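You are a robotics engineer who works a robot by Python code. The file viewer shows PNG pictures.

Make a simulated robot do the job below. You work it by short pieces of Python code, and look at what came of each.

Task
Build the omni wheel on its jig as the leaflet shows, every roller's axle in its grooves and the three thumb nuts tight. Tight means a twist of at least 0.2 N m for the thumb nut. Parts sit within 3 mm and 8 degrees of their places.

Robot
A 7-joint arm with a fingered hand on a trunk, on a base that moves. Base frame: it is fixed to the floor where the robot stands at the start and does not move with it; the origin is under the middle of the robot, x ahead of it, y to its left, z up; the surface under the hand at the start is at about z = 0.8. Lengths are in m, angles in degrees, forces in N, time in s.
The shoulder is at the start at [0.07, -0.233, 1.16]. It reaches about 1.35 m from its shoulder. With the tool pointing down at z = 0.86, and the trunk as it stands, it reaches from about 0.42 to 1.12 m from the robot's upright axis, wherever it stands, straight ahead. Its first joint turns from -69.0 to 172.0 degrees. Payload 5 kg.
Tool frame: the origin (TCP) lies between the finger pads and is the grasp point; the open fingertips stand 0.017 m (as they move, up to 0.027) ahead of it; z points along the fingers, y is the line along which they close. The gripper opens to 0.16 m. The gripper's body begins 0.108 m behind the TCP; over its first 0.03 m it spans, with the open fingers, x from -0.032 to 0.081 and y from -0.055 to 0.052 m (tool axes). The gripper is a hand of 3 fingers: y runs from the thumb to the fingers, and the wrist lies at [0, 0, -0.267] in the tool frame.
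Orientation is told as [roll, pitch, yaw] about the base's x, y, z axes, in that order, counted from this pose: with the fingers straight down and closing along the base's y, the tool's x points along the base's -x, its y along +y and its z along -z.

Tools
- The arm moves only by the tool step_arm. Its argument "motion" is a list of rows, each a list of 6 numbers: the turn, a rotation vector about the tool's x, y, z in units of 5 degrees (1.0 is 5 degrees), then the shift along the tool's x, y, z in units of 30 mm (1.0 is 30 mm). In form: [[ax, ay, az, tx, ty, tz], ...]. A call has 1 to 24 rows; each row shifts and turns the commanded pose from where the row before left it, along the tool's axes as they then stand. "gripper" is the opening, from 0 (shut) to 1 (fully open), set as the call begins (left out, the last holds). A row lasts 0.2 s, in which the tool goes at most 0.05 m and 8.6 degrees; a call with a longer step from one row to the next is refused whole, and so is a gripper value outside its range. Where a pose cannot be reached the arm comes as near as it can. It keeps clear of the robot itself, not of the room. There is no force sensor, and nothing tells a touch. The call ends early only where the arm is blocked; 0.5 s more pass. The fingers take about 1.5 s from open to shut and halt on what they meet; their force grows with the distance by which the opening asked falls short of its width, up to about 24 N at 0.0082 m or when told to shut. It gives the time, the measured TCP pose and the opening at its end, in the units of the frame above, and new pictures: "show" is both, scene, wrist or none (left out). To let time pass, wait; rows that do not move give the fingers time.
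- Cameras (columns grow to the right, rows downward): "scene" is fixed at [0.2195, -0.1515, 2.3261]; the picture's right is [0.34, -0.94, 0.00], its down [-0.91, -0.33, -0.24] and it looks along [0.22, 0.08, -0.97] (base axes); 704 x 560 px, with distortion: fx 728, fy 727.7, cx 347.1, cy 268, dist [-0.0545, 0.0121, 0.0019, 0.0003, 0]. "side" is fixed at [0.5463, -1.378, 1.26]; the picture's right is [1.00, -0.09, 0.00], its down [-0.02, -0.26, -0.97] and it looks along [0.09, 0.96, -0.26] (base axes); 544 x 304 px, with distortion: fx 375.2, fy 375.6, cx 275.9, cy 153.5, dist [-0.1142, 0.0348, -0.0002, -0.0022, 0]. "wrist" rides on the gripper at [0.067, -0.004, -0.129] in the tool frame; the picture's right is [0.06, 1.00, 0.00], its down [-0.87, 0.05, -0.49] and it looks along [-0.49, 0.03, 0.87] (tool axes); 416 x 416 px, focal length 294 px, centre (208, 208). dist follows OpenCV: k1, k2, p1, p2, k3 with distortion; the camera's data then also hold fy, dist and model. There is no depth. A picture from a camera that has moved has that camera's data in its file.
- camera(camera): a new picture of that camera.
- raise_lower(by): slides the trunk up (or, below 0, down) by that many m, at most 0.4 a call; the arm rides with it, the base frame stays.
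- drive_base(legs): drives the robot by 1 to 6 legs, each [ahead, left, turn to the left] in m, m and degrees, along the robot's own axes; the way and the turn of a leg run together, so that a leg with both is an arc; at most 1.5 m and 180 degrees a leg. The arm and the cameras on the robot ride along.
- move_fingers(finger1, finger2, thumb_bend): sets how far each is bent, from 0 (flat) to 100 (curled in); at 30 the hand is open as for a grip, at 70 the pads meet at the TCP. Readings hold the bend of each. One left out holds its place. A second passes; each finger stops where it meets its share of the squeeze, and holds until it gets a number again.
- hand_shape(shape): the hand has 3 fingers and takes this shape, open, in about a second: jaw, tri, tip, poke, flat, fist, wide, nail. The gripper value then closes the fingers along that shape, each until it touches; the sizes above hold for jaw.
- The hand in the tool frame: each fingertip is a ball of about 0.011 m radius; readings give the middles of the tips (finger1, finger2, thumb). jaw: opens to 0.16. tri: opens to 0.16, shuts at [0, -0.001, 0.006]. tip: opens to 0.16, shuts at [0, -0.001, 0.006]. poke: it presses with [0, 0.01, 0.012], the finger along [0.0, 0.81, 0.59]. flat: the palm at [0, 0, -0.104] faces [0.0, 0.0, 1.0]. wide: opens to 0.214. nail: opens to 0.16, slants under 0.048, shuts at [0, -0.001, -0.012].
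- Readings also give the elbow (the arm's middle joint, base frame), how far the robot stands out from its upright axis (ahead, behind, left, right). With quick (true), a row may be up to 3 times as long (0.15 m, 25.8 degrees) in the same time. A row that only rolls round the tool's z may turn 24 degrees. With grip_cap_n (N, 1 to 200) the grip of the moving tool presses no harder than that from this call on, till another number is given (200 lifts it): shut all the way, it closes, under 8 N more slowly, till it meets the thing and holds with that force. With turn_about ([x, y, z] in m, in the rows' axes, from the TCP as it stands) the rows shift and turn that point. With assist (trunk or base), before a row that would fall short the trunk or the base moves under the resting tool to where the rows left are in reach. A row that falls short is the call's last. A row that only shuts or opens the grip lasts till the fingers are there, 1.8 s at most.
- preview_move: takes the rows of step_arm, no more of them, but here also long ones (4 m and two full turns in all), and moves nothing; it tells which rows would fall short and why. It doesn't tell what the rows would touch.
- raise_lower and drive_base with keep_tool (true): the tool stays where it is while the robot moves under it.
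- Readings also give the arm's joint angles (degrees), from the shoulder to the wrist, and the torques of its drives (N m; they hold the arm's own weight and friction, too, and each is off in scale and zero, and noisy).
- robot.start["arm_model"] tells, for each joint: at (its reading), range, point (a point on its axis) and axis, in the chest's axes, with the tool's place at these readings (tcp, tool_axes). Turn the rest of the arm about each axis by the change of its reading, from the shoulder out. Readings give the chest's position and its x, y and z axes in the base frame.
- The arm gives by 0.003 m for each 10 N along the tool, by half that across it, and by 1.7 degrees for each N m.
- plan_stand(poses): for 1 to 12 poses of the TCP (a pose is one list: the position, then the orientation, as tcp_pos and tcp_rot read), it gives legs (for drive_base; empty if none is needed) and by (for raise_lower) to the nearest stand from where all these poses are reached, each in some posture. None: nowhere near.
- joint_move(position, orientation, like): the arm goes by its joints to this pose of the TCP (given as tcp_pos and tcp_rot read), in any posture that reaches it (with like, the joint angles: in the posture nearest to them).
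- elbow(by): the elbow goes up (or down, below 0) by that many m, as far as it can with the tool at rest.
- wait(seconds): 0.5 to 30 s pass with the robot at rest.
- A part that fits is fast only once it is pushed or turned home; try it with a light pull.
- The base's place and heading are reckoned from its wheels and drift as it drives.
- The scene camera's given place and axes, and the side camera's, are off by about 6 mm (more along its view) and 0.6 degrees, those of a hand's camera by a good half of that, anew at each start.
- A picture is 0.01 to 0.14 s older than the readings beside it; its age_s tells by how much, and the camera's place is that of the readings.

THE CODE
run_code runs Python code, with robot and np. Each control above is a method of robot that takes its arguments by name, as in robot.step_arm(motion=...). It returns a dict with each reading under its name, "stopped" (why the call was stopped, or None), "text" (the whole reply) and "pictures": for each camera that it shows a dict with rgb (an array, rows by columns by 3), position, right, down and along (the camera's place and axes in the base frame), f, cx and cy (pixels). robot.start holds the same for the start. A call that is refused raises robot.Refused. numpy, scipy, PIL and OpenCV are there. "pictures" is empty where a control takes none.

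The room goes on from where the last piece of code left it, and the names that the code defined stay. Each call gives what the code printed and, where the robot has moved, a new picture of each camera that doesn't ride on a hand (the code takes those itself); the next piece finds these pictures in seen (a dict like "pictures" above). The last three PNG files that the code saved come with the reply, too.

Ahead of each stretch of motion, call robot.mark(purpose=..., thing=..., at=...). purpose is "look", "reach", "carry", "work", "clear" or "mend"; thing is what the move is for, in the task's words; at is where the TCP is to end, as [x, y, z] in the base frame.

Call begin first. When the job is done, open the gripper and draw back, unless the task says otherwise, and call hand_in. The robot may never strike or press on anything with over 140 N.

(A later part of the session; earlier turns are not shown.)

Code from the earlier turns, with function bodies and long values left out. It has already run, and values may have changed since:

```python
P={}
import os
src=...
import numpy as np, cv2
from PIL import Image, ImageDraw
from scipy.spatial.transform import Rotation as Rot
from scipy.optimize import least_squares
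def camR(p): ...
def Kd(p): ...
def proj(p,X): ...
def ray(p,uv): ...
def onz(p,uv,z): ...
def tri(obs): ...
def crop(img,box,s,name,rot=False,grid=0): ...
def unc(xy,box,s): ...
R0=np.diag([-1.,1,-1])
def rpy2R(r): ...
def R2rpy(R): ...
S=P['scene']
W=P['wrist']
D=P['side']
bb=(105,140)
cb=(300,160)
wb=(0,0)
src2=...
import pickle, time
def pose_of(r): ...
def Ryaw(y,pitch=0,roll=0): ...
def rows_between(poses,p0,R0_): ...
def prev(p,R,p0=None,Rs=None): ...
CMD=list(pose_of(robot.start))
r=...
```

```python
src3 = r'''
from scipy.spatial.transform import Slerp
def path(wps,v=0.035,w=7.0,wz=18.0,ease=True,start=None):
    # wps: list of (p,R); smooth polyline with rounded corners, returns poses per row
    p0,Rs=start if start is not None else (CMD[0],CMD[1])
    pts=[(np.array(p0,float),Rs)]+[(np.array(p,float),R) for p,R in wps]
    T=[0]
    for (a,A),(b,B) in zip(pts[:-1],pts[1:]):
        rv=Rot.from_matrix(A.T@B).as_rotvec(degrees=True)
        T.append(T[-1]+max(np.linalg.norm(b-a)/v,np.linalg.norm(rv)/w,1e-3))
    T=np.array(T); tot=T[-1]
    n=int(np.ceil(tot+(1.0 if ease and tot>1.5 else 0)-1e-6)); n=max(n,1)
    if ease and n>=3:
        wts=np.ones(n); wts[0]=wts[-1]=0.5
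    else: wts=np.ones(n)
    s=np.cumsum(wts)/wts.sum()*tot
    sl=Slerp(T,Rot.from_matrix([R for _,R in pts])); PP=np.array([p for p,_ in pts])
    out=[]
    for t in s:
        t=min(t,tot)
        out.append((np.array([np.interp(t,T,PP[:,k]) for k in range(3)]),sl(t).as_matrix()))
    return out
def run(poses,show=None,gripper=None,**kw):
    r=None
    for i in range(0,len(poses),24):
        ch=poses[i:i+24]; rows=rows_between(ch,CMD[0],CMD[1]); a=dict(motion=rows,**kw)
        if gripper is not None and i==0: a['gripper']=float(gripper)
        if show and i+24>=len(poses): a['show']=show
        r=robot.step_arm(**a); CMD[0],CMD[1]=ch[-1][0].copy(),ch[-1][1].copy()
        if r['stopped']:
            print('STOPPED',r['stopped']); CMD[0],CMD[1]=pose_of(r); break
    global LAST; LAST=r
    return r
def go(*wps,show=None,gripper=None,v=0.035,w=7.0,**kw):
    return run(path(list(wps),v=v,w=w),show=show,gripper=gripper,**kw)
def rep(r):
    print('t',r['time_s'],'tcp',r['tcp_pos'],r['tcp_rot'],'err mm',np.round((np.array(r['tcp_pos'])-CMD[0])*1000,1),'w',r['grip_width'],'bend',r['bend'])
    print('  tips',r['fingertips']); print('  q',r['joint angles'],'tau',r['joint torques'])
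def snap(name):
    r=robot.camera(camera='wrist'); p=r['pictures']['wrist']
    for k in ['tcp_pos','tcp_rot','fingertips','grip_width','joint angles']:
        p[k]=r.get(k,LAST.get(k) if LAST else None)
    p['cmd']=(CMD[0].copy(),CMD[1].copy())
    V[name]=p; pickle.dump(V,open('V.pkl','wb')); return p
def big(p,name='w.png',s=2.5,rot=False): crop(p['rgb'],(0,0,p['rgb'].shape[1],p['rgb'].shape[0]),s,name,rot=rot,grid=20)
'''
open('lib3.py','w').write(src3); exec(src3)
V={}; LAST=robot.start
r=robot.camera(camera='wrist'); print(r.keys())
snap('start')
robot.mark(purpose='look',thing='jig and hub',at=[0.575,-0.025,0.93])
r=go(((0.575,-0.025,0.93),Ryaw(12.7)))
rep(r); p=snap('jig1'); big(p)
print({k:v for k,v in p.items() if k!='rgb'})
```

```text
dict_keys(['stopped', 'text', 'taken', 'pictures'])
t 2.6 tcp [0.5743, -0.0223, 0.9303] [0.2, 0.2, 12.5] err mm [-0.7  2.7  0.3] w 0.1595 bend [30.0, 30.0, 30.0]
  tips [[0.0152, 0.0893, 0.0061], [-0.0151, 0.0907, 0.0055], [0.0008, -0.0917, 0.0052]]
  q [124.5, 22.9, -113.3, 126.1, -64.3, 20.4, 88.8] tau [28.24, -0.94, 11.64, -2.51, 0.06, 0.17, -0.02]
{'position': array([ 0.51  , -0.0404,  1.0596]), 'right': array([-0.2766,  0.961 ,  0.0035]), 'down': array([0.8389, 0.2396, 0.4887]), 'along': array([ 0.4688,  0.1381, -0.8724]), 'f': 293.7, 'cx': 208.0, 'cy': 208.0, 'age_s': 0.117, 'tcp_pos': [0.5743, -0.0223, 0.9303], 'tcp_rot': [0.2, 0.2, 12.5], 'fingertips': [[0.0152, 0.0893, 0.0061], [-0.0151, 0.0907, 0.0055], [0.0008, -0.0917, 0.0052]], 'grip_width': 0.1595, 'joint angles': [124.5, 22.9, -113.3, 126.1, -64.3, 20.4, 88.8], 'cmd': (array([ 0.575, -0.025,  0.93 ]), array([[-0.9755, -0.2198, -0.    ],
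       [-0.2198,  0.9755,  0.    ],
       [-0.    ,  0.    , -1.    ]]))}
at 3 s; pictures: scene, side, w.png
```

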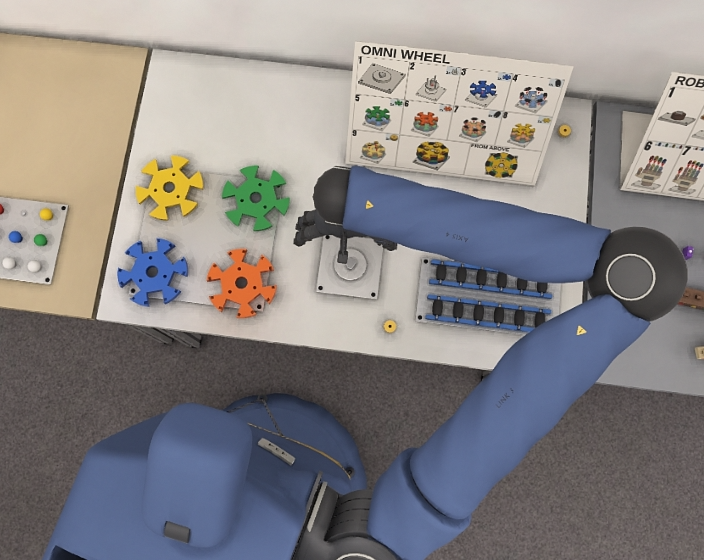

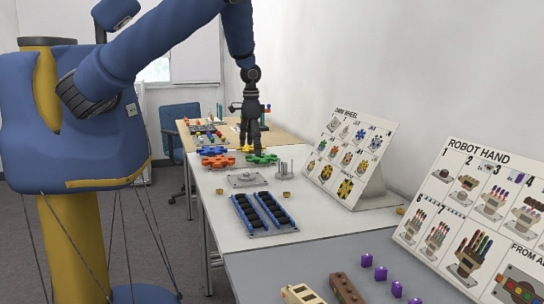

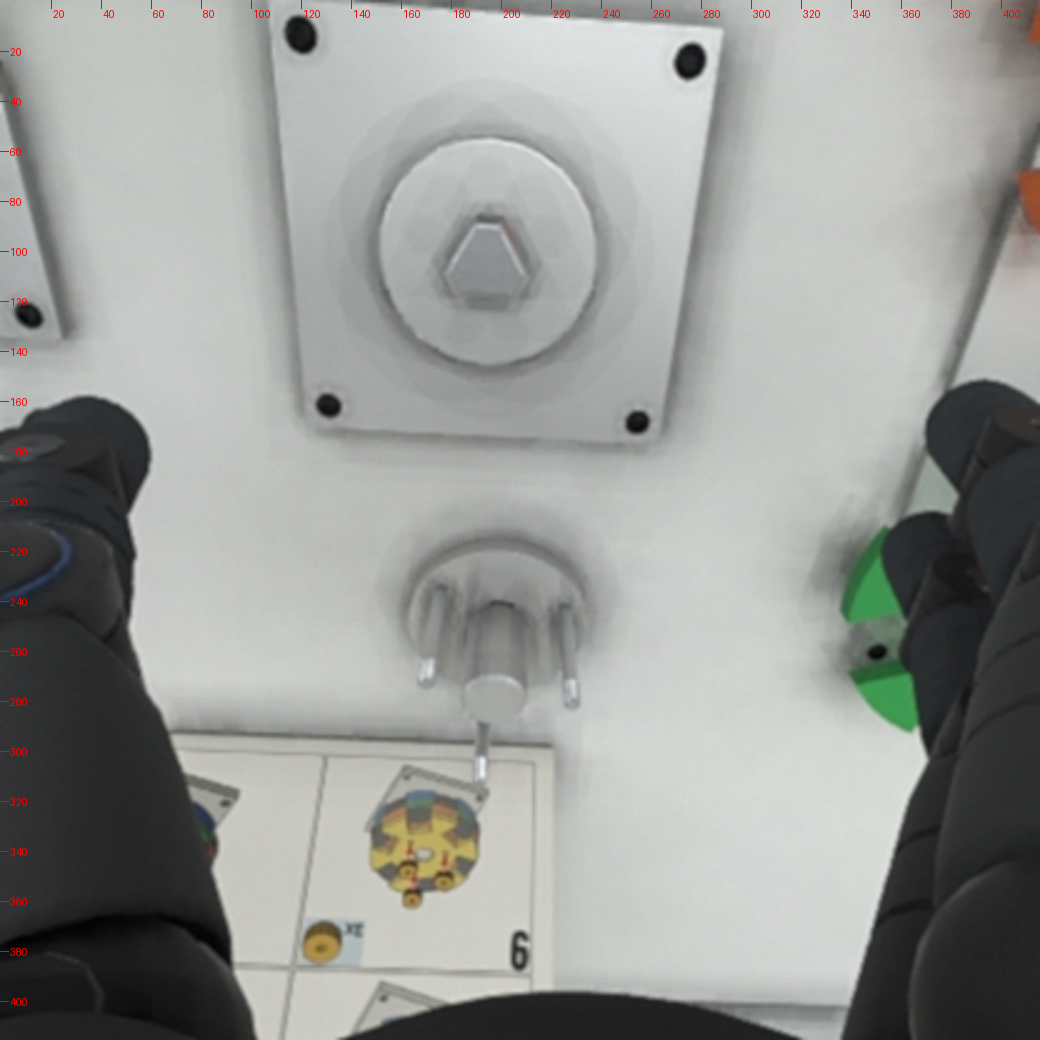

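```python
for n in V:
    p=V[n]; t=np.array(p['tcp_pos']); R=rpy2R(p['tcp_rot'])
    print(n,'meas',R.T@(p['position']-t),(camR(p)@R).round(4).tolist())
    t,R=p['cmd']; print(n,'cmd ',R.T@(p['position']-t),(camR(p)@R).round(4).tolist())
def blob(p,uv,r=8,dark=True):
    g=p['rgb'].astype(float).mean(2); u,v=uv
    for it in range(3):
        u0,v0=int(round(u)),int(round(v))
        ys,xs=np.mgrid[max(v0-r,0):min(v0+r+1,g.shape[0]),max(u0-r,0):min(u0+r+1,g.shape[1])]
        a=g[ys,xs]; m=(xs-u)**2+(ys-v)**2<=r*r
        if not dark: a=-a
        lo=np.percentile(a[m],3); hi=np.percentile(a[m],75)
        w=np.clip(((hi*0.75+lo*0.25)-a)/((hi-lo)*0.5),0,1)*m
        u,v=(w*xs).sum()/w.sum(),(w*ys).sum()/w.sum()
    return np.array([u,v])
A=V['start'];B=V['jig1']
o=dict(jFR=[(A,blob(A,(247,48),7)),(B,blob(B,(131,161.5),9))],jFL=[(A,blob(A,(344,30),7)),(B,blob(B,(254.5,168),9))],rk=[(A,blob(A,(158,40),7)),(B,blob(B,(11,125.5),9))])
for k in o: print(k,[x[1] for x in o[k]],tri(o[k]))
crop(B['rgb'],(150,200,250,330),9,'a.png',grid=10)
crop(A['rgb'],(265,80,355,170),11,'b.png',grid=10)
crop(B['rgb'],(140,45,250,155),9,'c.png',grid=10)
```

```text
start meas [ 0.0682 -0.0042 -0.1307] [[0.062, 0.9981, -0.0027], [-0.8693, 0.0526, -0.4915], [-0.4904, 0.0328, 0.8709]]
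start cmd  [ 0.0682 -0.0042 -0.1307] [[0.062, 0.9981, -0.0027], [-0.8693, 0.0526, -0.4915], [-0.4904, 0.0328, 0.8709]]
jig1 meas [ 0.0671 -0.0033 -0.1291] [[0.062, 0.9981, 0.0002], [-0.8692, 0.0541, -0.4916], [-0.4906, 0.0303, 0.8708]]
jig1 cmd  [ 0.0668 -0.0007 -0.1296] [[0.0585, 0.9983, -0.0035], [-0.871, 0.0493, -0.4887], [-0.4877, 0.0317, 0.8724]]
jFR [array([247.0832,  47.8963]), array([131.0053, 161.8305])] (array([ 0.6183, -0.0806,  0.8082]), [array([0.09, 0.08]), array([-0.11, -0.11])])
jFL [array([344.1738,  30.005 ]), array([254.5372, 168.5602])] (array([0.5932, 0.0284, 0.8099]), [array([-0.06, -0.02]), array([0.07, 0.05])])
rk [array([157.7401,  39.98  ]), array([ 11.0918, 125.6865])] (array([ 0.6169, -0.1872,  0.801 ]), [array([0.23, 0.28]), array([-0.36, -0.38])])
at 3 s; pictures: a.png, b.png, c.png
```

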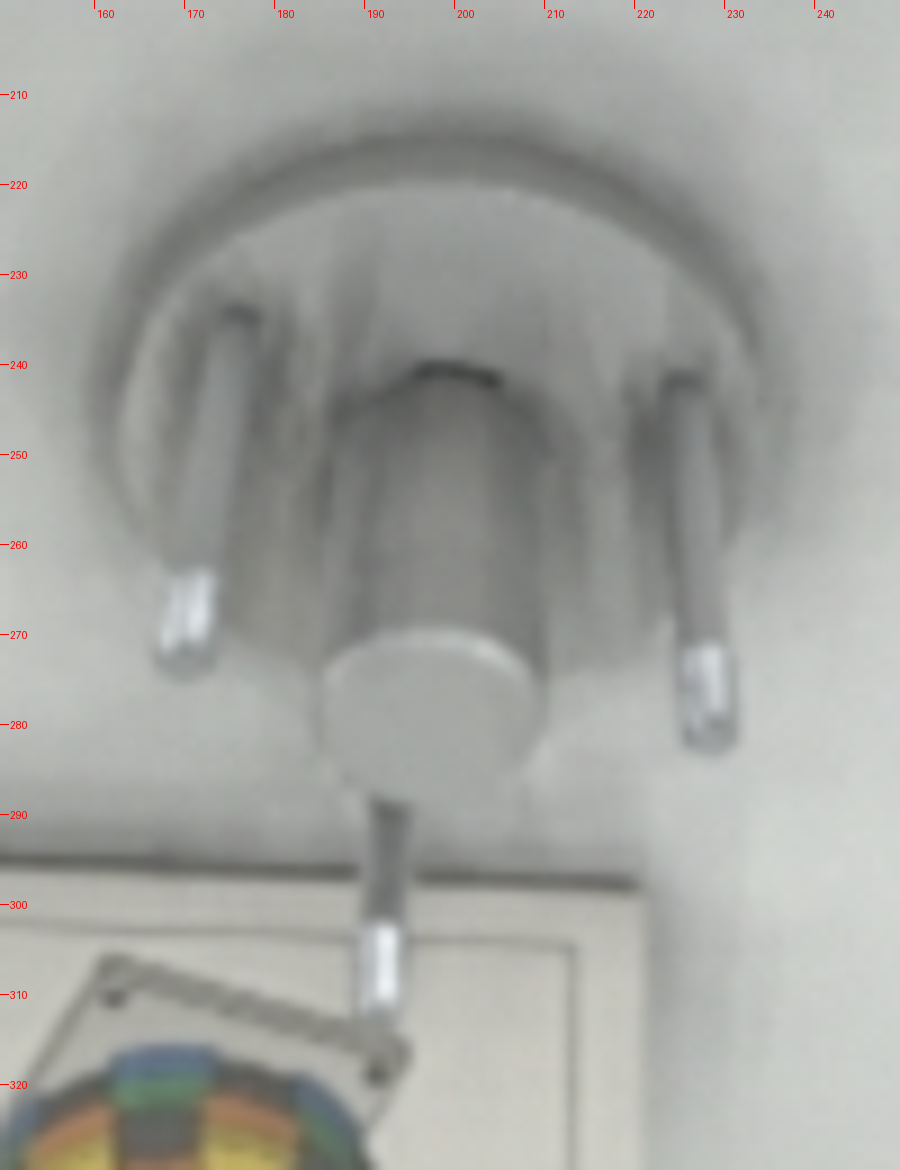

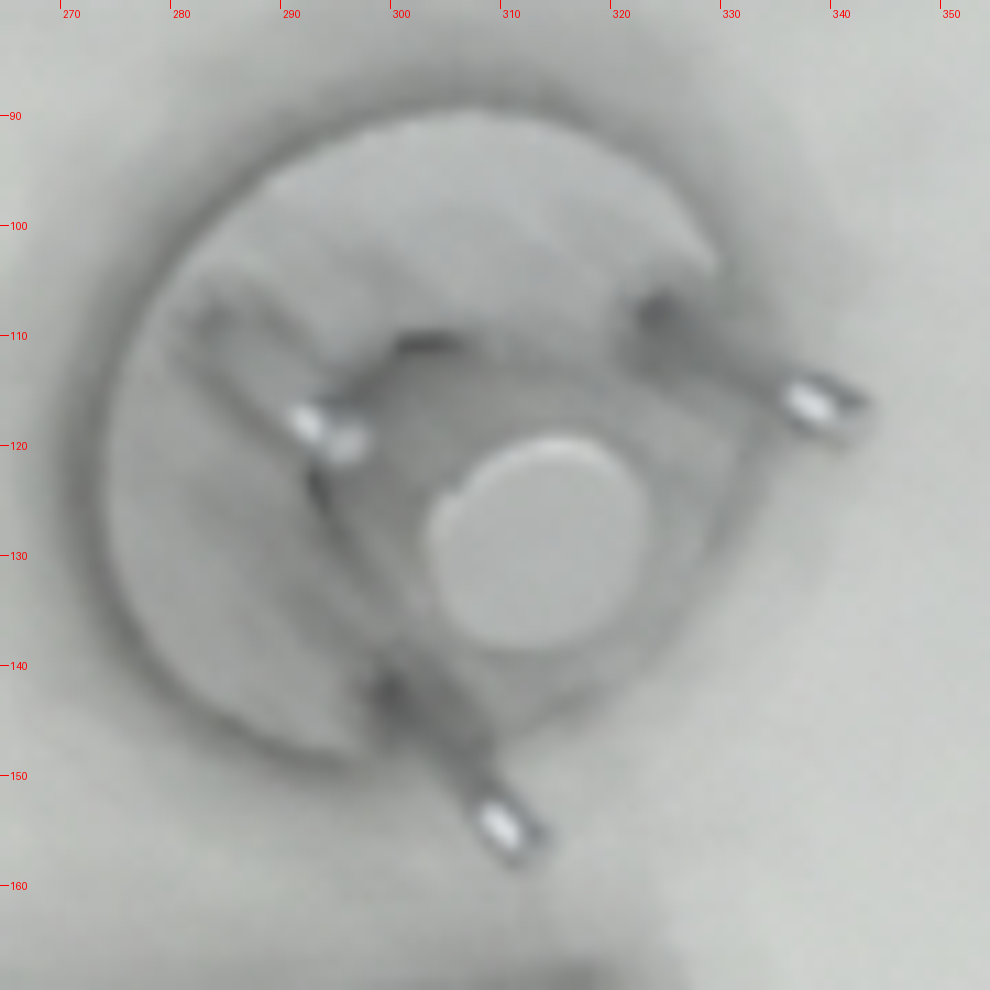

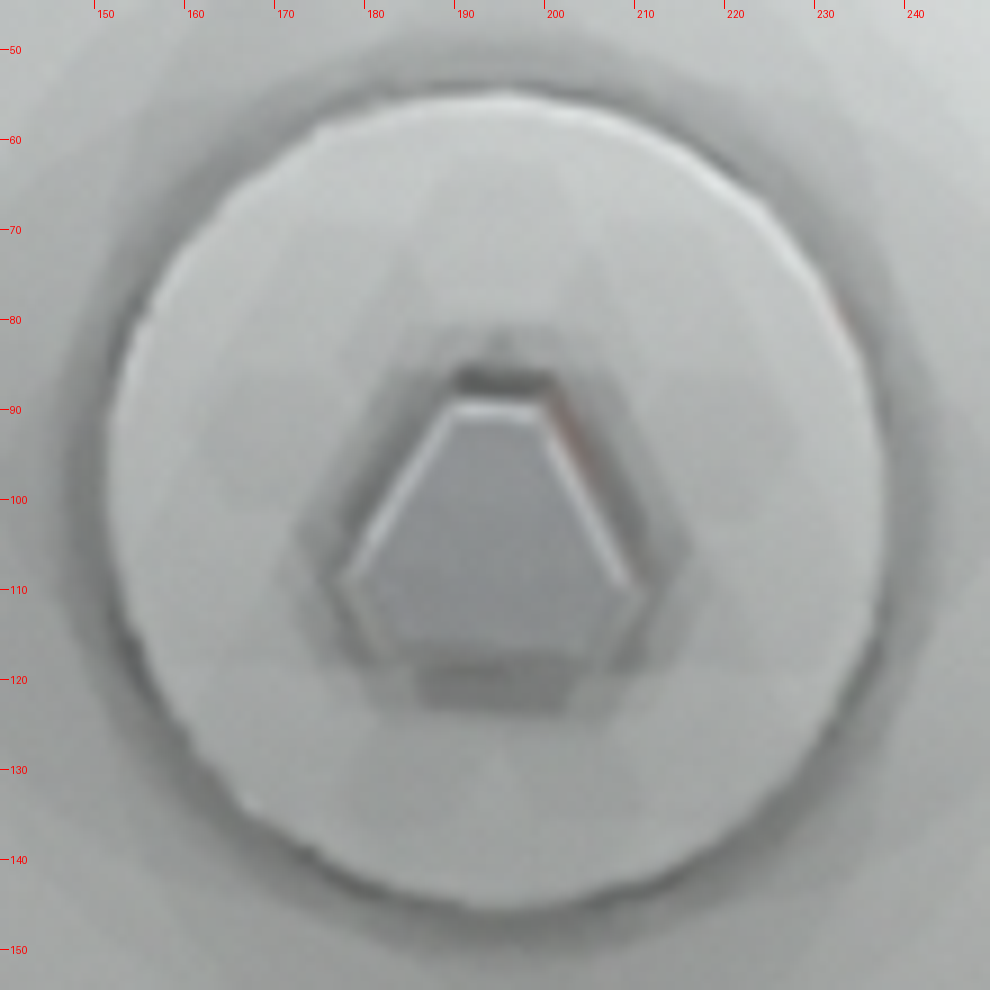

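```python
T=[]
for b,a in [((185,655),(345,441)),((709,735),(845,412)),((380,1008),(522,842)),((432,716),(539,544))]:
    X,e=tri([(A,unc(a,(265,80),11)),(B,unc(b,(150,200),9))]); T.append(X); print(X,e)
T=np.array(T); c=T[:3].mean(0); print(c,[ (np.linalg.norm((t-c)[:2]).round(4),np.degrees(np.arctan2(*(t-c)[1::-1])).round(1)) for t in T[:3]])
bs=np.array([blob(B,u,10) for u in [(131,161.5),(254.5,168),(275.5,24),(120,13)]])
for z in [0.807,0.809,0.811]:
    X=onz(B,bs,z); print(z,X.mean(0),[np.linalg.norm(X[i]-X[(i+1)%4]).round(4) for i in range(4)],[np.degrees(np.arctan2(*(X[i]-X[(i+1)%4])[1::-1])).round(2) for i in range(4)])
def circ(c,r,n=60,a0=0,a1=360):
    a=np.radians(np.linspace(a0,a1,n)); return np.array(c)+r*np.c_[np.cos(a),np.sin(a),0*a]
def overlay(p,curves,box,s,name,pts=()):
    im=Image.fromarray(p['rgb']).crop(box); im=im.resize((int(im.width*s),int(im.height*s)),Image.BICUBIC); d=ImageDraw.Draw(im)
    for C in curves:
        uv=(proj(p,C)-np.array(box[:2])+.5)*s; d.line([tuple(x) for x in uv],fill=(255,0,0),width=1)
    for X in pts:
        u,v=(proj(p,X)[0]-np.array(box[:2])+.5)*s; d.line([u-5,v,u+5,v],fill=(0,255,0)); d.line([u,v-5,u,v+5],fill=(0,255,0))
    if name: im.save(name)
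    return im
hc=c[:2]
cv=[circ([*hc,0.80],.0375),circ([*hc,0.81],.0375),circ([*hc,T[3,2]],.011),circ([*hc,0.81],.012)]
overlay(B,cv,(150,200,250,330),9,'a.png',T); overlay(A,cv,(265,80,355,170),11,'b.png',T)
print(LAST['robot x, y, heading'],LAST['chest position'],LAST['chest axes'])
```

```text
[ 0.6855 -0.0231  0.8645] [array([-0.31, -0.15]), array([0.35, 0.28])]
[0.6792 0.0273 0.8667] [array([0.15, 0.04]), array([-0.16, -0.11])]
[0.7277 0.0065 0.8638] [array([0.33, 0.12]), array([-0.35, -0.27])]
[0.6978 0.0043 0.8519] [array([-0.18, -0.07]), array([0.19, 0.14])]
[0.6975 0.0036 0.865 ] [(np.float64(0.0292), np.float64(-114.1)), (np.float64(0.03), np.float64(127.6)), (np.float64(0.0304), np.float64(5.6))]
0.807 [ 0.5516 -0.0381  0.807 ] [np.float64(0.1126), np.float64(0.1127), np.float64(0.1129), np.float64(0.1125)] [np.float64(-77.33), np.float64(12.64), np.float64(102.78), np.float64(-167.2)]
0.809 [ 0.5513 -0.0382  0.809 ] [np.float64(0.1117), np.float64(0.1118), np.float64(0.112), np.float64(0.1116)] [np.float64(-77.33), np.float64(12.64), np.float64(102.78), np.float64(-167.2)]
0.811 [ 0.5509 -0.0382  0.811 ] [np.float64(0.1108), np.float64(0.1109), np.float64(0.1111), np.float64(0.1107)] [np.float64(-77.33), np.float64(12.64), np.float64(102.78), np.float64(-167.2)]
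[0.0003, 0.0025, -0.1] [0.0055, -0.0038, 1.1601] [[1.0, 0.0001, -0.0041], [-0.0001, 1.0, 0.0027], [0.0041, -0.0027, 1.0]]
at 3 s; pictures: a.png, b.png
```

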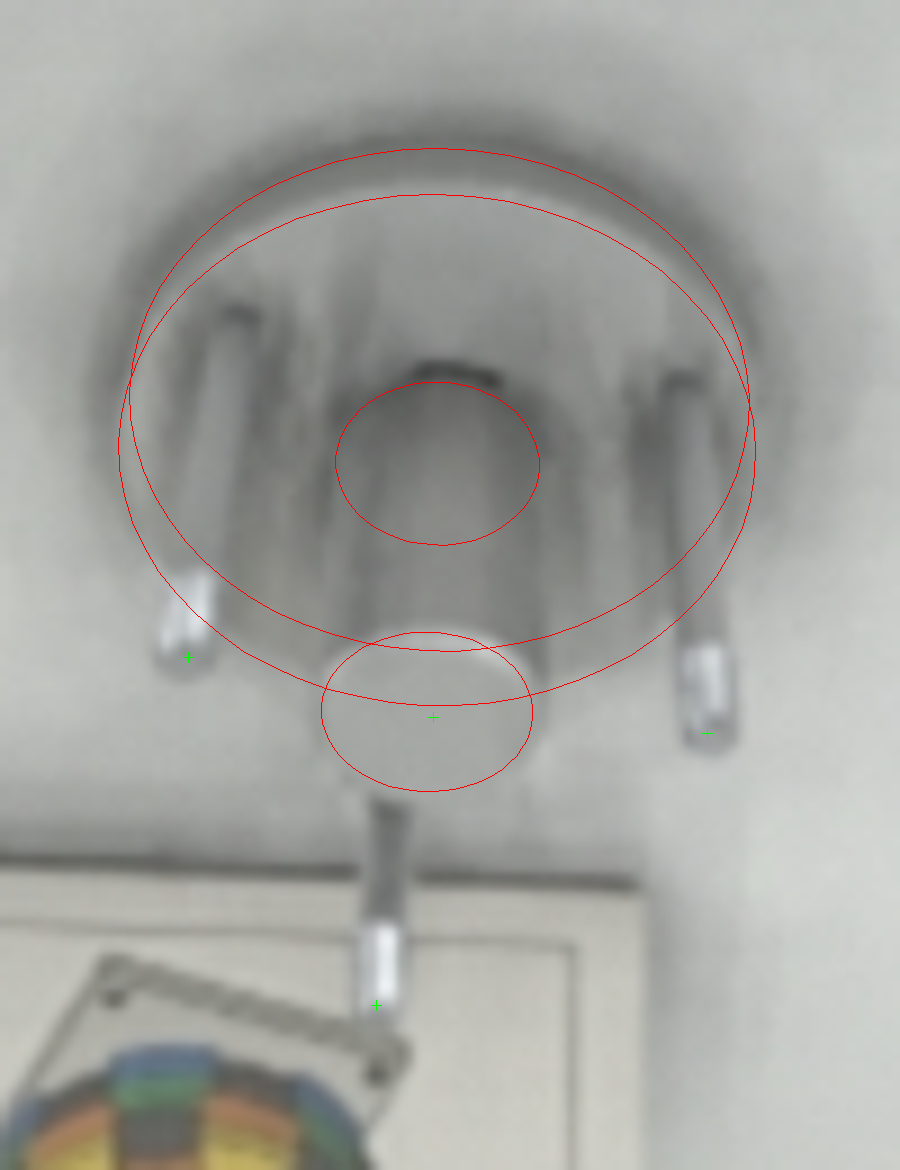

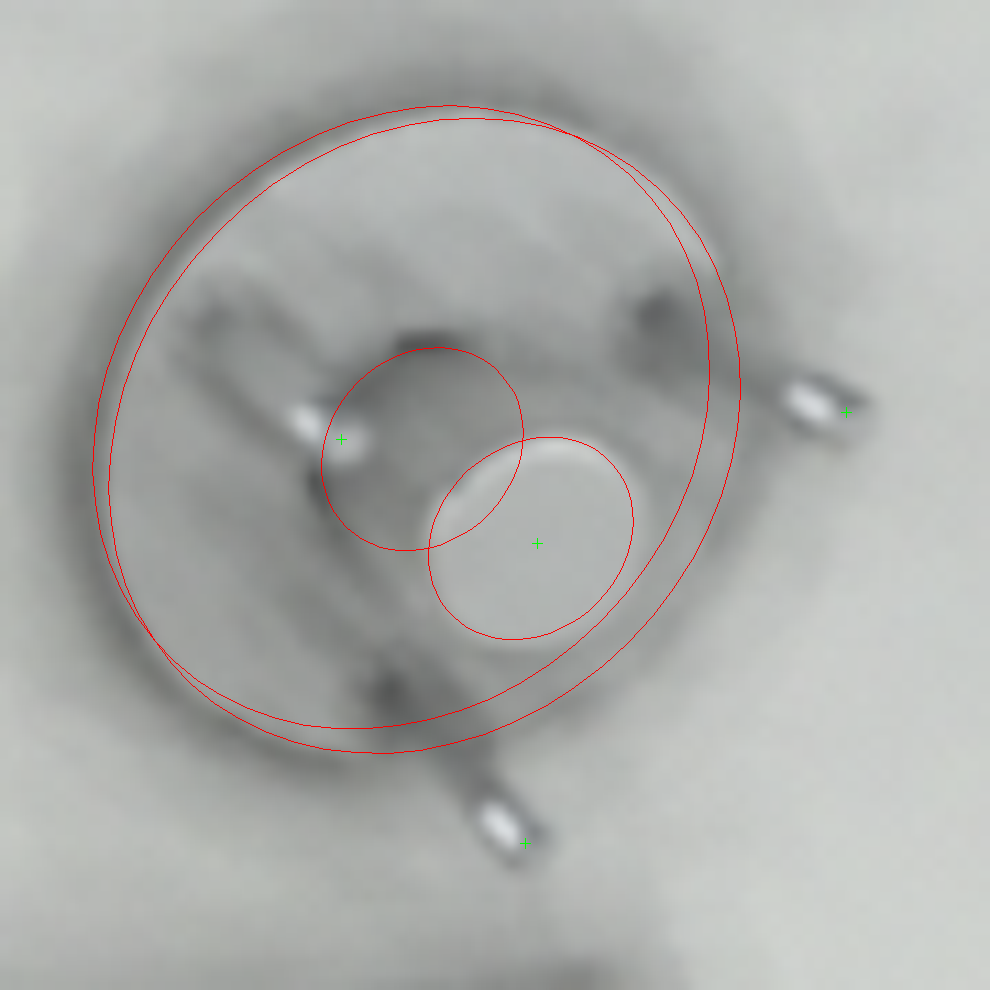

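```python
robot.mark(purpose='reach',thing='hub',at=[0.6975,0.004,0.826])
r=go(((0.68,-0.002,0.915),Ryaw(7)),((0.6975,0.002,0.885),Ryaw(6.3)),gripper=0.62)
rep(r); p=snap('hub1')
MT=np.array([0.067,-0.004,-0.129]); MR=camR(V['jig1'])@rpy2R(V['jig1']['tcp_rot'])
def toolpose(p):
    R=camR(p).T@MR; return np.array(p['position'])-R@MT,R
def ballcurve(p,c,r):
    d=c-p['position']; L=np.linalg.norm(d); d=d/L; a=np.cross(d,[1,0,0.3]); a/=np.linalg.norm(a); b=np.cross(d,a)
    t=np.linspace(0,2*np.pi,40); rr=r*np.sqrt(1-(r/L)**2); return c-d*r*r/L+rr*(np.outer(np.cos(t),a)+np.outer(np.sin(t),b))
def tipcurves(p):
    t,R=toolpose(p); return [ballcurve(p,t+R@np.array(f),0.011) for f in p['fingertips']]
t,R=toolpose(p); print(t,R2rpy(R))
overlay(p,cv+tipcurves(p),(0,0,416,416),3,'a.png',T)
```

```text
t 4.3 tcp [0.697, 0.003, 0.8873] [0.3, 0.2, 6.2] err mm [-0.5  1.   2.3] w 0.0959 bend [47.0, 47.0, 45.0]
  tips [[0.0145, 0.0561, 0.0059], [-0.0142, 0.0555, 0.0062], [0.0006, -0.0605, 0.0051]]
  q [118.7, 18.0, -117.7, 109.2, -63.9, 20.0, 82.8] tau [33.87, 0.78, 12.44, -2.67, 0.24, 0.16, 0.01]
[0.6959 0.0025 0.8879] [0.337  0.3139 6.4367]
at 4 s; pictures: scene, side, a.png
```

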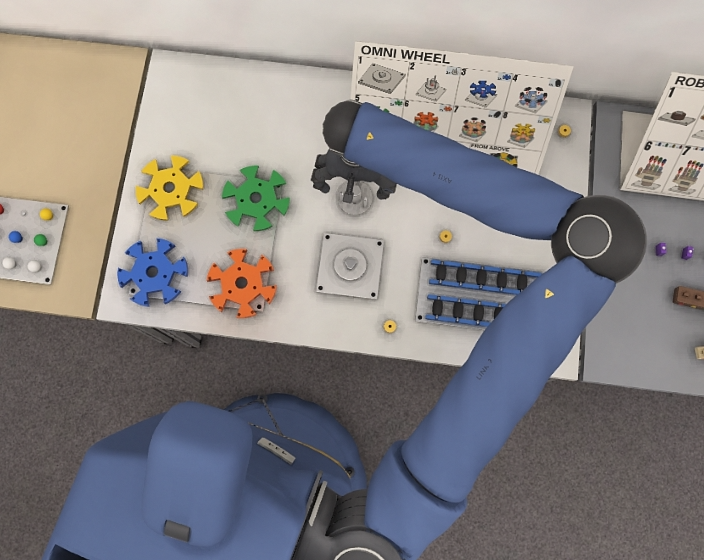

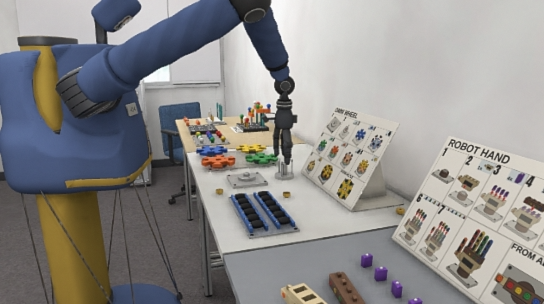

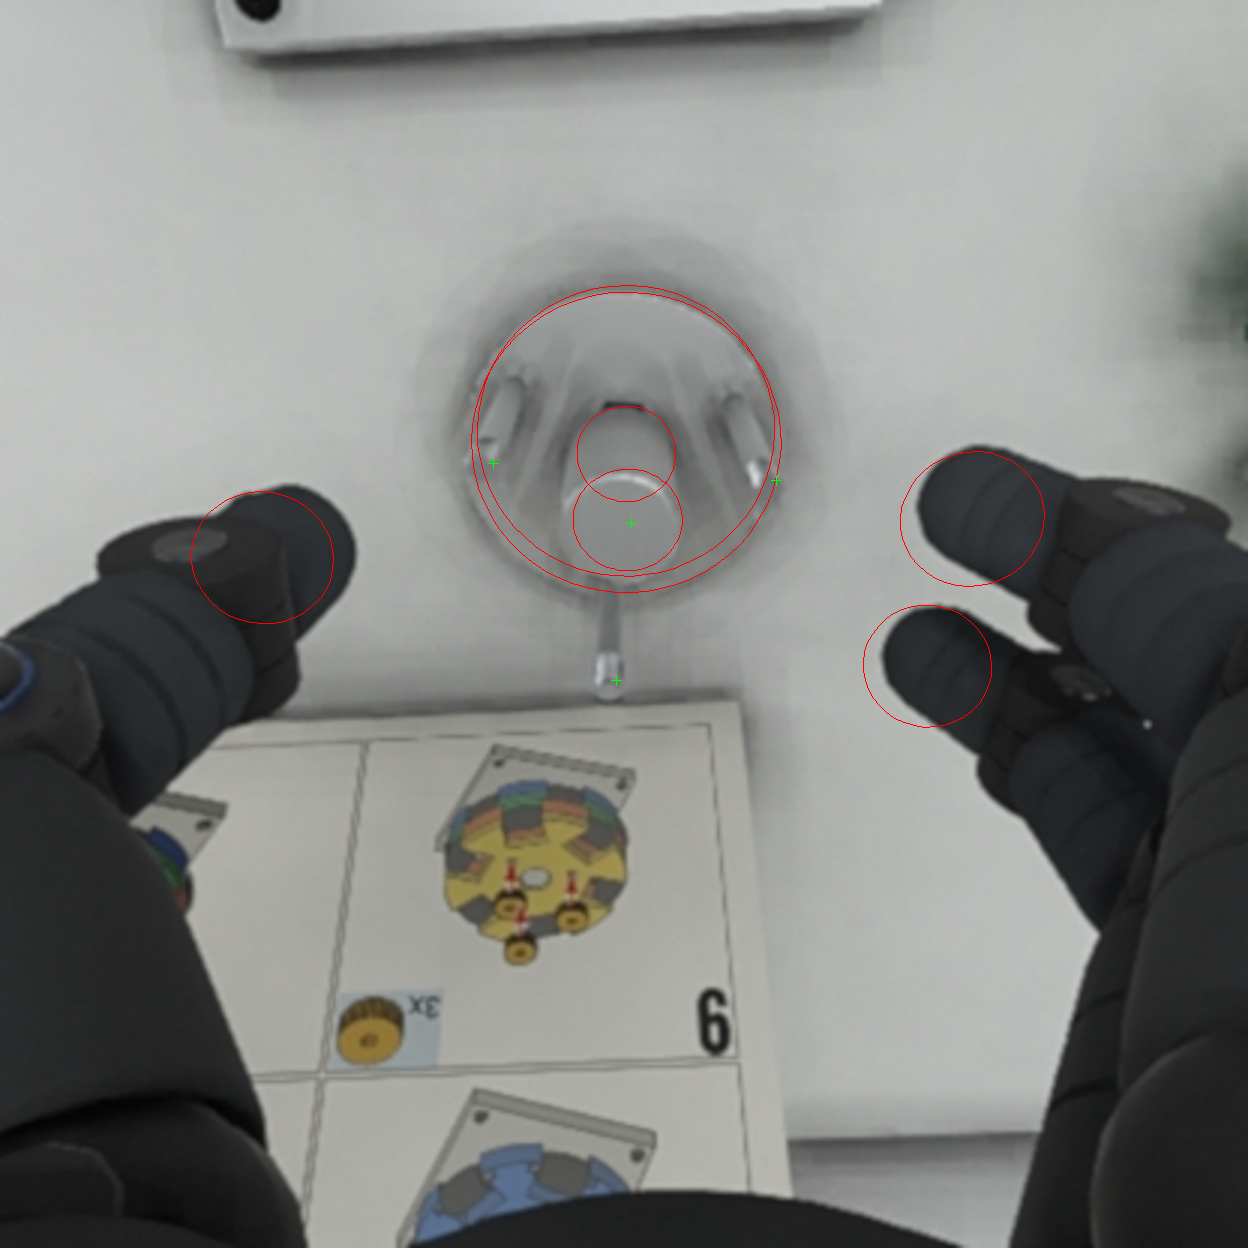

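```python
from scipy.ndimage import map_coordinates, gaussian_filter
def edge_along(g,uv,nrm,L=6,pol=1,sig=0.6):
    ts=np.arange(-L,L+.01,.25); out=[];st=[]
    for q,n in zip(uv,nrm):
        xs=q[0]+ts*n[0]; ys=q[1]+ts*n[1]
        v=map_coordinates(g,[ys,xs],order=3,mode='nearest')
        d=np.gradient(gaussian_filter(v,sig*4),ts); d=np.abs(d) if pol==0 else d*pol
        i=int(np.argmax(d[2:-2]))+2
        den=d[i-1]-2*d[i]+d[i+1]; o=0.5*(d[i-1]-d[i+1])/den if den<0 else 0
        t=ts[i]+np.clip(o,-1,1)*.25; out.append(q+t*n); st.append(d[i])
    return np.array(out),np.array(st)
def tipfit(p,c0,r0,a0,a1):
    g=p['rgb'].astype(float).mean(2); a=np.radians(np.linspace(a0,a1,25)); n=np.c_[np.cos(a),np.sin(a)]
    e,s=edge_along(g,np.array(c0)+r0*n,n,L=6,pol=1)
    v=np.c_[(e-[p['cx'],p['cy']])/p['f'],np.ones(len(e))]; v/=np.linalg.norm(v,axis=1)[:,None]
    return e,v
C=V['hub1']; TIP=[]
for p,k,c0,r0,a0,a1 in [(C,2,(97,184),22,-100,45),(C,0,(328,169),21,120,270),(C,1,(314,220),19,130,280),(B,2,(35,182),24,-100,25),(B,0,(393,173),22,140,270),(B,1,(372,222),19,150,270),(A,2,(35,182),24,-100,25),(A,0,(393,173),22,140,270),(A,1,(372,222),19,150,270)]:
    e,v=tipfit(p,c0,r0,a0,a1)
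    d=np.linalg.lstsq(v,np.ones(len(v)),rcond=None)[0]; ca=1/np.linalg.norm(d); d*=ca
    f=np.array(p['fingertips'][k]); pc=MR@(f-MT); L=np.linalg.norm(pc)
    print(k,'radius at that range',(L*np.sqrt(1-ca*ca)).round(4),'centre in tool',MR.T@(d*L)+MT,'read',f,'rms px',(np.std(np.arccos(v@d))*294).round(2))
    TIP.append((p,k,e,v))
crop(C['rgb'],(140,80,280,245),8,'a.png',grid=10)
```

```text
2 radius at that range 0.0114 centre in tool [ 0.0011 -0.0575  0.0066] read [ 0.0006 -0.0605  0.0051] rms px 0.14
0 radius at that range 0.0098 centre in tool [0.0168 0.0574 0.0062] read [0.0145 0.0561 0.0059] rms px 0.14
1 radius at that range 0.0096 centre in tool [-0.0127  0.0573  0.0063] read [-0.0142  0.0555  0.0062] rms px 0.18
2 radius at that range 0.0114 centre in tool [ 0.0005 -0.0879  0.0074] read [ 0.0008 -0.0917  0.0052] rms px 0.11
0 radius at that range 0.0101 centre in tool [0.0169 0.0904 0.006 ] read [0.0152 0.0893 0.0061] rms px 0.18
1 radius at that range 0.0085 centre in tool [-0.0126  0.0888  0.0083] read [-0.0151  0.0907  0.0055] rms px 0.99
2 radius at that range 0.0115 centre in tool [ 0.0005 -0.0879  0.0075] read [ 0.0008 -0.0917  0.0052] rms px 0.11
0 radius at that range 0.0102 centre in tool [0.0164 0.0913 0.0074] read [0.0148 0.0906 0.0073] rms px 0.14
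1 radius at that range 0.0101 centre in tool [-0.013   0.0909  0.0067] read [-0.0151  0.0892  0.0067] rms px 0.1
at 4 s; pictures: a.png
```

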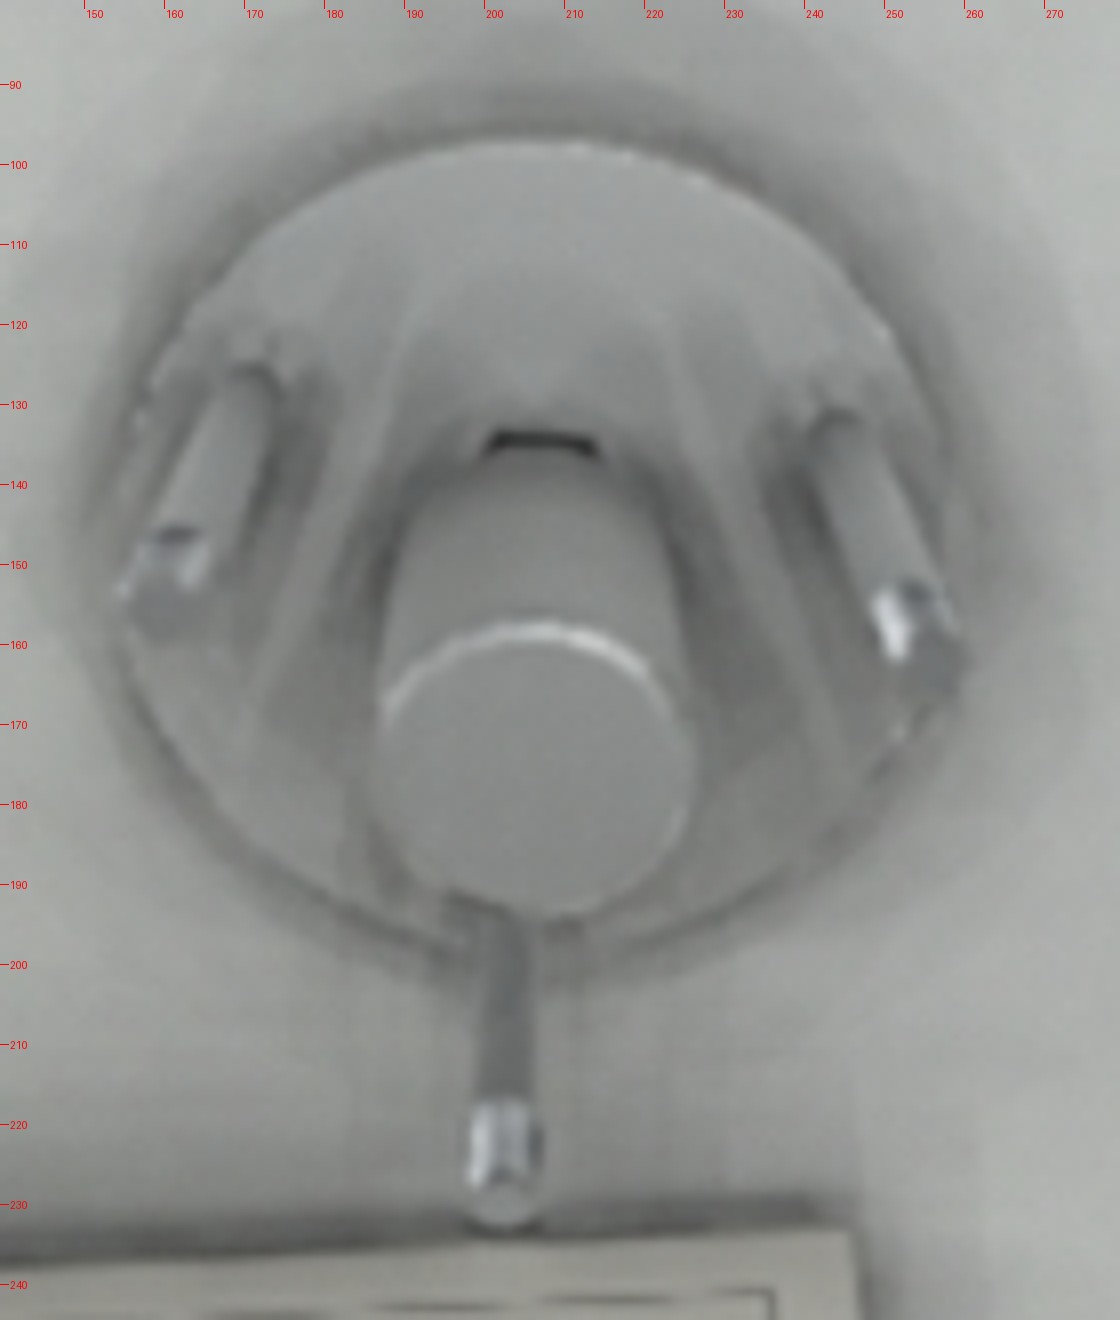

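```python
src4=r'''
OBS={}   # (view,point)->(uv,sigma)
TIPOBS=[]  # (view,k,dir in cam)
PAR=dict(jx=(0.5513,.02),jy=(-0.0382,.02),jz=(0.809,.01),jyaw=(12.7,3),jb=(0.056,.01),
         hx=(0.6975,.02),hy=(0.004,.02),hyaw=(6.3,5),hr=(0.03,.003),hs=(0.865,.01),hp=(0.852,.01))
def rz(a): a=np.radians(a); return np.array([[np.cos(a),-np.sin(a),0],[np.sin(a),np.cos(a),0],[0,0,1]])
def pol(c,r,a): return np.array(c,float)+r*np.array([np.cos(np.radians(a)),np.sin(np.radians(a)),0])
MODEL={}
for n,(a,b) in dict(jFR=(1,-1),jFL=(1,1),jNL=(-1,1),jNR=(-1,-1)).items():
    MODEL[n]=(lambda q,a=a,b=b: np.array([q['jx'],q['jy'],q['jz']])+rz(q['jyaw'])@np.array([a,b,0])*q['jb'])
for i in range(3): MODEL['h0s%d'%i]=(lambda q,i=i: pol([q['hx'],q['hy'],q['hs']],q['hr'],q['hyaw']+120*i))
MODEL['h0p']=lambda q: np.array([q['hx'],q['hy'],q['hp']])
FREE={}
def camof(p,t,R,mt,mr):
    c=dict(p); M=mr@R.T; c['position']=t+R@mt; c['right'],c['down'],c['along']=M; return c
def meanpose(p):
    t1,R1=toolpose(p); t2,R2=np.array(p['tcp_pos']),rpy2R(p['tcp_rot'])
    return (t1+t2)/2,Rot.from_matrix([R1,R2]).mean().as_matrix()
def fproj(c,X):
    x=np.array([c['right'],c['down'],c['along']])@(X-c['position']); return x[:2]/x[2]*c['f']+[c['cx'],c['cy']]
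def BA(verbose=True,st=0.0005,sr=0.08):
    global Q,CAM,MTc,MRc,TP,FREE
    from scipy.sparse import lil_matrix
    views=sorted({v for v,_ in OBS}|{v for v,_,_ in TIPOBS}); pn=list(PAR); fn=sorted({n for _,n in OBS if n not in MODEL})
    mp={v:meanpose(V[v]) for v in views}
    for n in fn:
        if n not in FREE: FREE[n]=tri([(V[v],o[0]) for (v,m),o in OBS.items() if m==n])[0]
    i1=7; i2=i1+6*len(views); i3=i2+len(pn)
    def unpack(x):
        mt=MT+x[:3]*1e-3; mr=Rot.from_rotvec(x[3:6]*0.1,degrees=True).as_matrix()@MR
        tp={}; cam={}
        for i,v in enumerate(views):
            y=x[i1+6*i:i1+6*i+6]; t=mp[v][0]+y[:3]*st; R=Rot.from_rotvec(y[3:]*sr,degrees=True).as_matrix()@mp[v][1]
            tp[v]=(t,R); cam[v]=camof(V[v],t,R,mt,mr); cam[v]['cx']=cam[v]['cy']=207.5
        q={n:PAR[n][0]+x[i2+i]*PAR[n][1] for i,n in enumerate(pn)}
        fr={n:FREE[n]+x[i3+3*i:i3+3*i+3]*1e-3 for i,n in enumerate(fn)}
        return mt,mr,tp,cam,q,fr
    def res(x):
        mt,mr,tp,cam,q,fr=unpack(x); pts={n:(MODEL[n](q) if n in MODEL else fr[n]) for n in {n for _,n in OBS}}
        r=[(fproj(cam[v],pts[n])-uv)/s for (v,n),(uv,s) in OBS.items()]
        for v,k,d in TIPOBS:
            pc=mr@(np.array(V[v]['fingertips'][k])-mt); e=pc-d*(pc@d); r.append(e/0.0008)
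        r+= [x[:3]/2.5,x[3:6]/2.5,x[6:i3],x[i3:]/100]
        return np.concatenate(r)
    s=least_squares(res,np.zeros(i3+3*len(fn)),loss='soft_l1',f_scale=2.0,max_nfev=40)
    MTc,MRc,TP,CAM,Q,fr=unpack(s.x); FREE.update(fr)
    sd=np.sqrt(np.diag(np.linalg.inv(s.jac.T@s.jac)))
    if verbose:
        print('mount mm',s.x[:3],sd[:3],'deg',s.x[3:6]*.1,sd[3:6]*.1,'cost',s.cost,len(s.fun))
        print({n:(round(Q[n],4),round(sd[i2+i]*PAR[n][1],4)) for i,n in enumerate(pn)})
        for i,((v,n),(uv,sg)) in enumerate(OBS.items()):
            if np.abs(s.fun[2*i:2*i+2]).max()>2.5: print('  off',v,n,s.fun[2*i:2*i+2]*sg)
    return s
def calcam(p):
    t,R=meanpose(p); c=camof(p,t,R,MTc,MRc); c['cx']=c['cy']=207.5; return c
def tipdir(p,c0,r0,a0,a1):
    g=p['rgb'].astype(float).mean(2); a=np.radians(np.linspace(a0,a1,25)); n=np.c_[np.cos(a),np.sin(a)]
    e,s=edge_along(g,np.array(c0)+r0*n,n,L=6,pol=1)
    v=np.c_[(e-207.5)/p['f'],np.ones(len(e))]; v/=np.linalg.norm(v,axis=1)[:,None]
    d=np.linalg.lstsq(v,np.ones(len(v)),rcond=None)[0]; d/=np.linalg.norm(d); return d,np.std(np.arccos(v@d))*294
'''
open('lib4.py','w').write(src4); exec(src4)
for n,u in zip(['jFR','jFL','jNL','jNR'],bs): OBS['jig1',n]=(u,.25)
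OBS['start','jFR']=(o['jFR'][0][1],.25); OBS['start','jFL']=(o['jFL'][0][1],.25)
OBS['start','rkFL']=(o['rk'][0][1],.25); OBS['jig1','rkFL']=(o['rk'][1][1],.25)
for n,b,a,c_ in [('h0s2',(185,655),(345,441),(163,607)),('h0s1',(709,735),(845,412),(927,665)),('h0s0',(380,1008),(522,842),(504,1196)),('h0p',(432,716),(539,544),(534,772))]:
    OBS['start',n]=(unc(a,(265,80),11),.6); OBS['jig1',n]=(unc(b,(150,200),9),.6); OBS['hub1',n]=(unc(c_,(140,80),8),.5)
for v,k,c0,r0,a0,a1 in [('hub1',2,(97,184),22,-100,45),('hub1',0,(328,169),21,120,270),('hub1',1,(314,220),19,130,280),('jig1',2,(35,182),24,-100,25),('jig1',0,(393,173),22,140,270),('start',0,(393,173),22,140,270),('start',1,(372,222),19,150,270)]:
    TIPOBS.append((v,k,tipdir(V[v],c0,r0,a0,a1)[0]))
s=BA()
for v in TP: print(v,(TP[v][0]-V[v]['cmd'][0])*1000,R2rpy(TP[v][1]))
print(FREE)
hc=[Q['hx'],Q['hy']]
cv=[circ([*hc,0.80],.038),circ([*hc,0.81],.038),circ([*hc,Q['hp']],.012)]
overlay(CAM['hub1'],cv,(140,80,280,245),7,'a.png',[MODEL['h0s%d'%i](Q) for i in range(3)]); overlay(CAM['jig1'],cv,(150,200,250,330),9,'b.png')
```

```text
mount mm [ 0.3275 -2.1925 -2.235 ] [0.5542 0.6844 0.6894] deg [ 0.1379  0.3262 -0.2069] [0.1573 0.1769 0.1453] cost 8.935754975936979 100
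{'jx': (np.float64(0.5532), np.float64(0.0007)), 'jy': (np.float64(-0.0413), np.float64(0.0007)), 'jz': (np.float64(0.8104), np.float64(0.0016)), 'jyaw': (np.float64(12.4271), np.float64(0.1813)), 'jb': (np.float64(0.0562), np.float64(0.0003)), 'hx': (np.float64(0.6998), np.float64(0.0008)), 'hy': (np.float64(-0.0), np.float64(0.0006)), 'hyaw': (np.float64(5.1149), np.float64(0.3338)), 'hr': (np.float64(0.03), np.float64(0.0003)), 'hs': (np.float64(0.8674), np.float64(0.0014)), 'hp': (np.float64(0.8552), np.float64(0.0015))}
hub1 [-1.313   1.0078  2.3387] [0.3193 0.2678 6.318 ]
jig1 [-0.567   2.7883  0.4595] [ 0.1875  0.1734 12.4948]
start [-0.6147  0.0404  0.944 ] [-0.0144  0.0074 -0.011 ]
{'rkFL': array([ 0.6181, -0.1907,  0.8039])}
at 4 s; pictures: a.png, b.png
```

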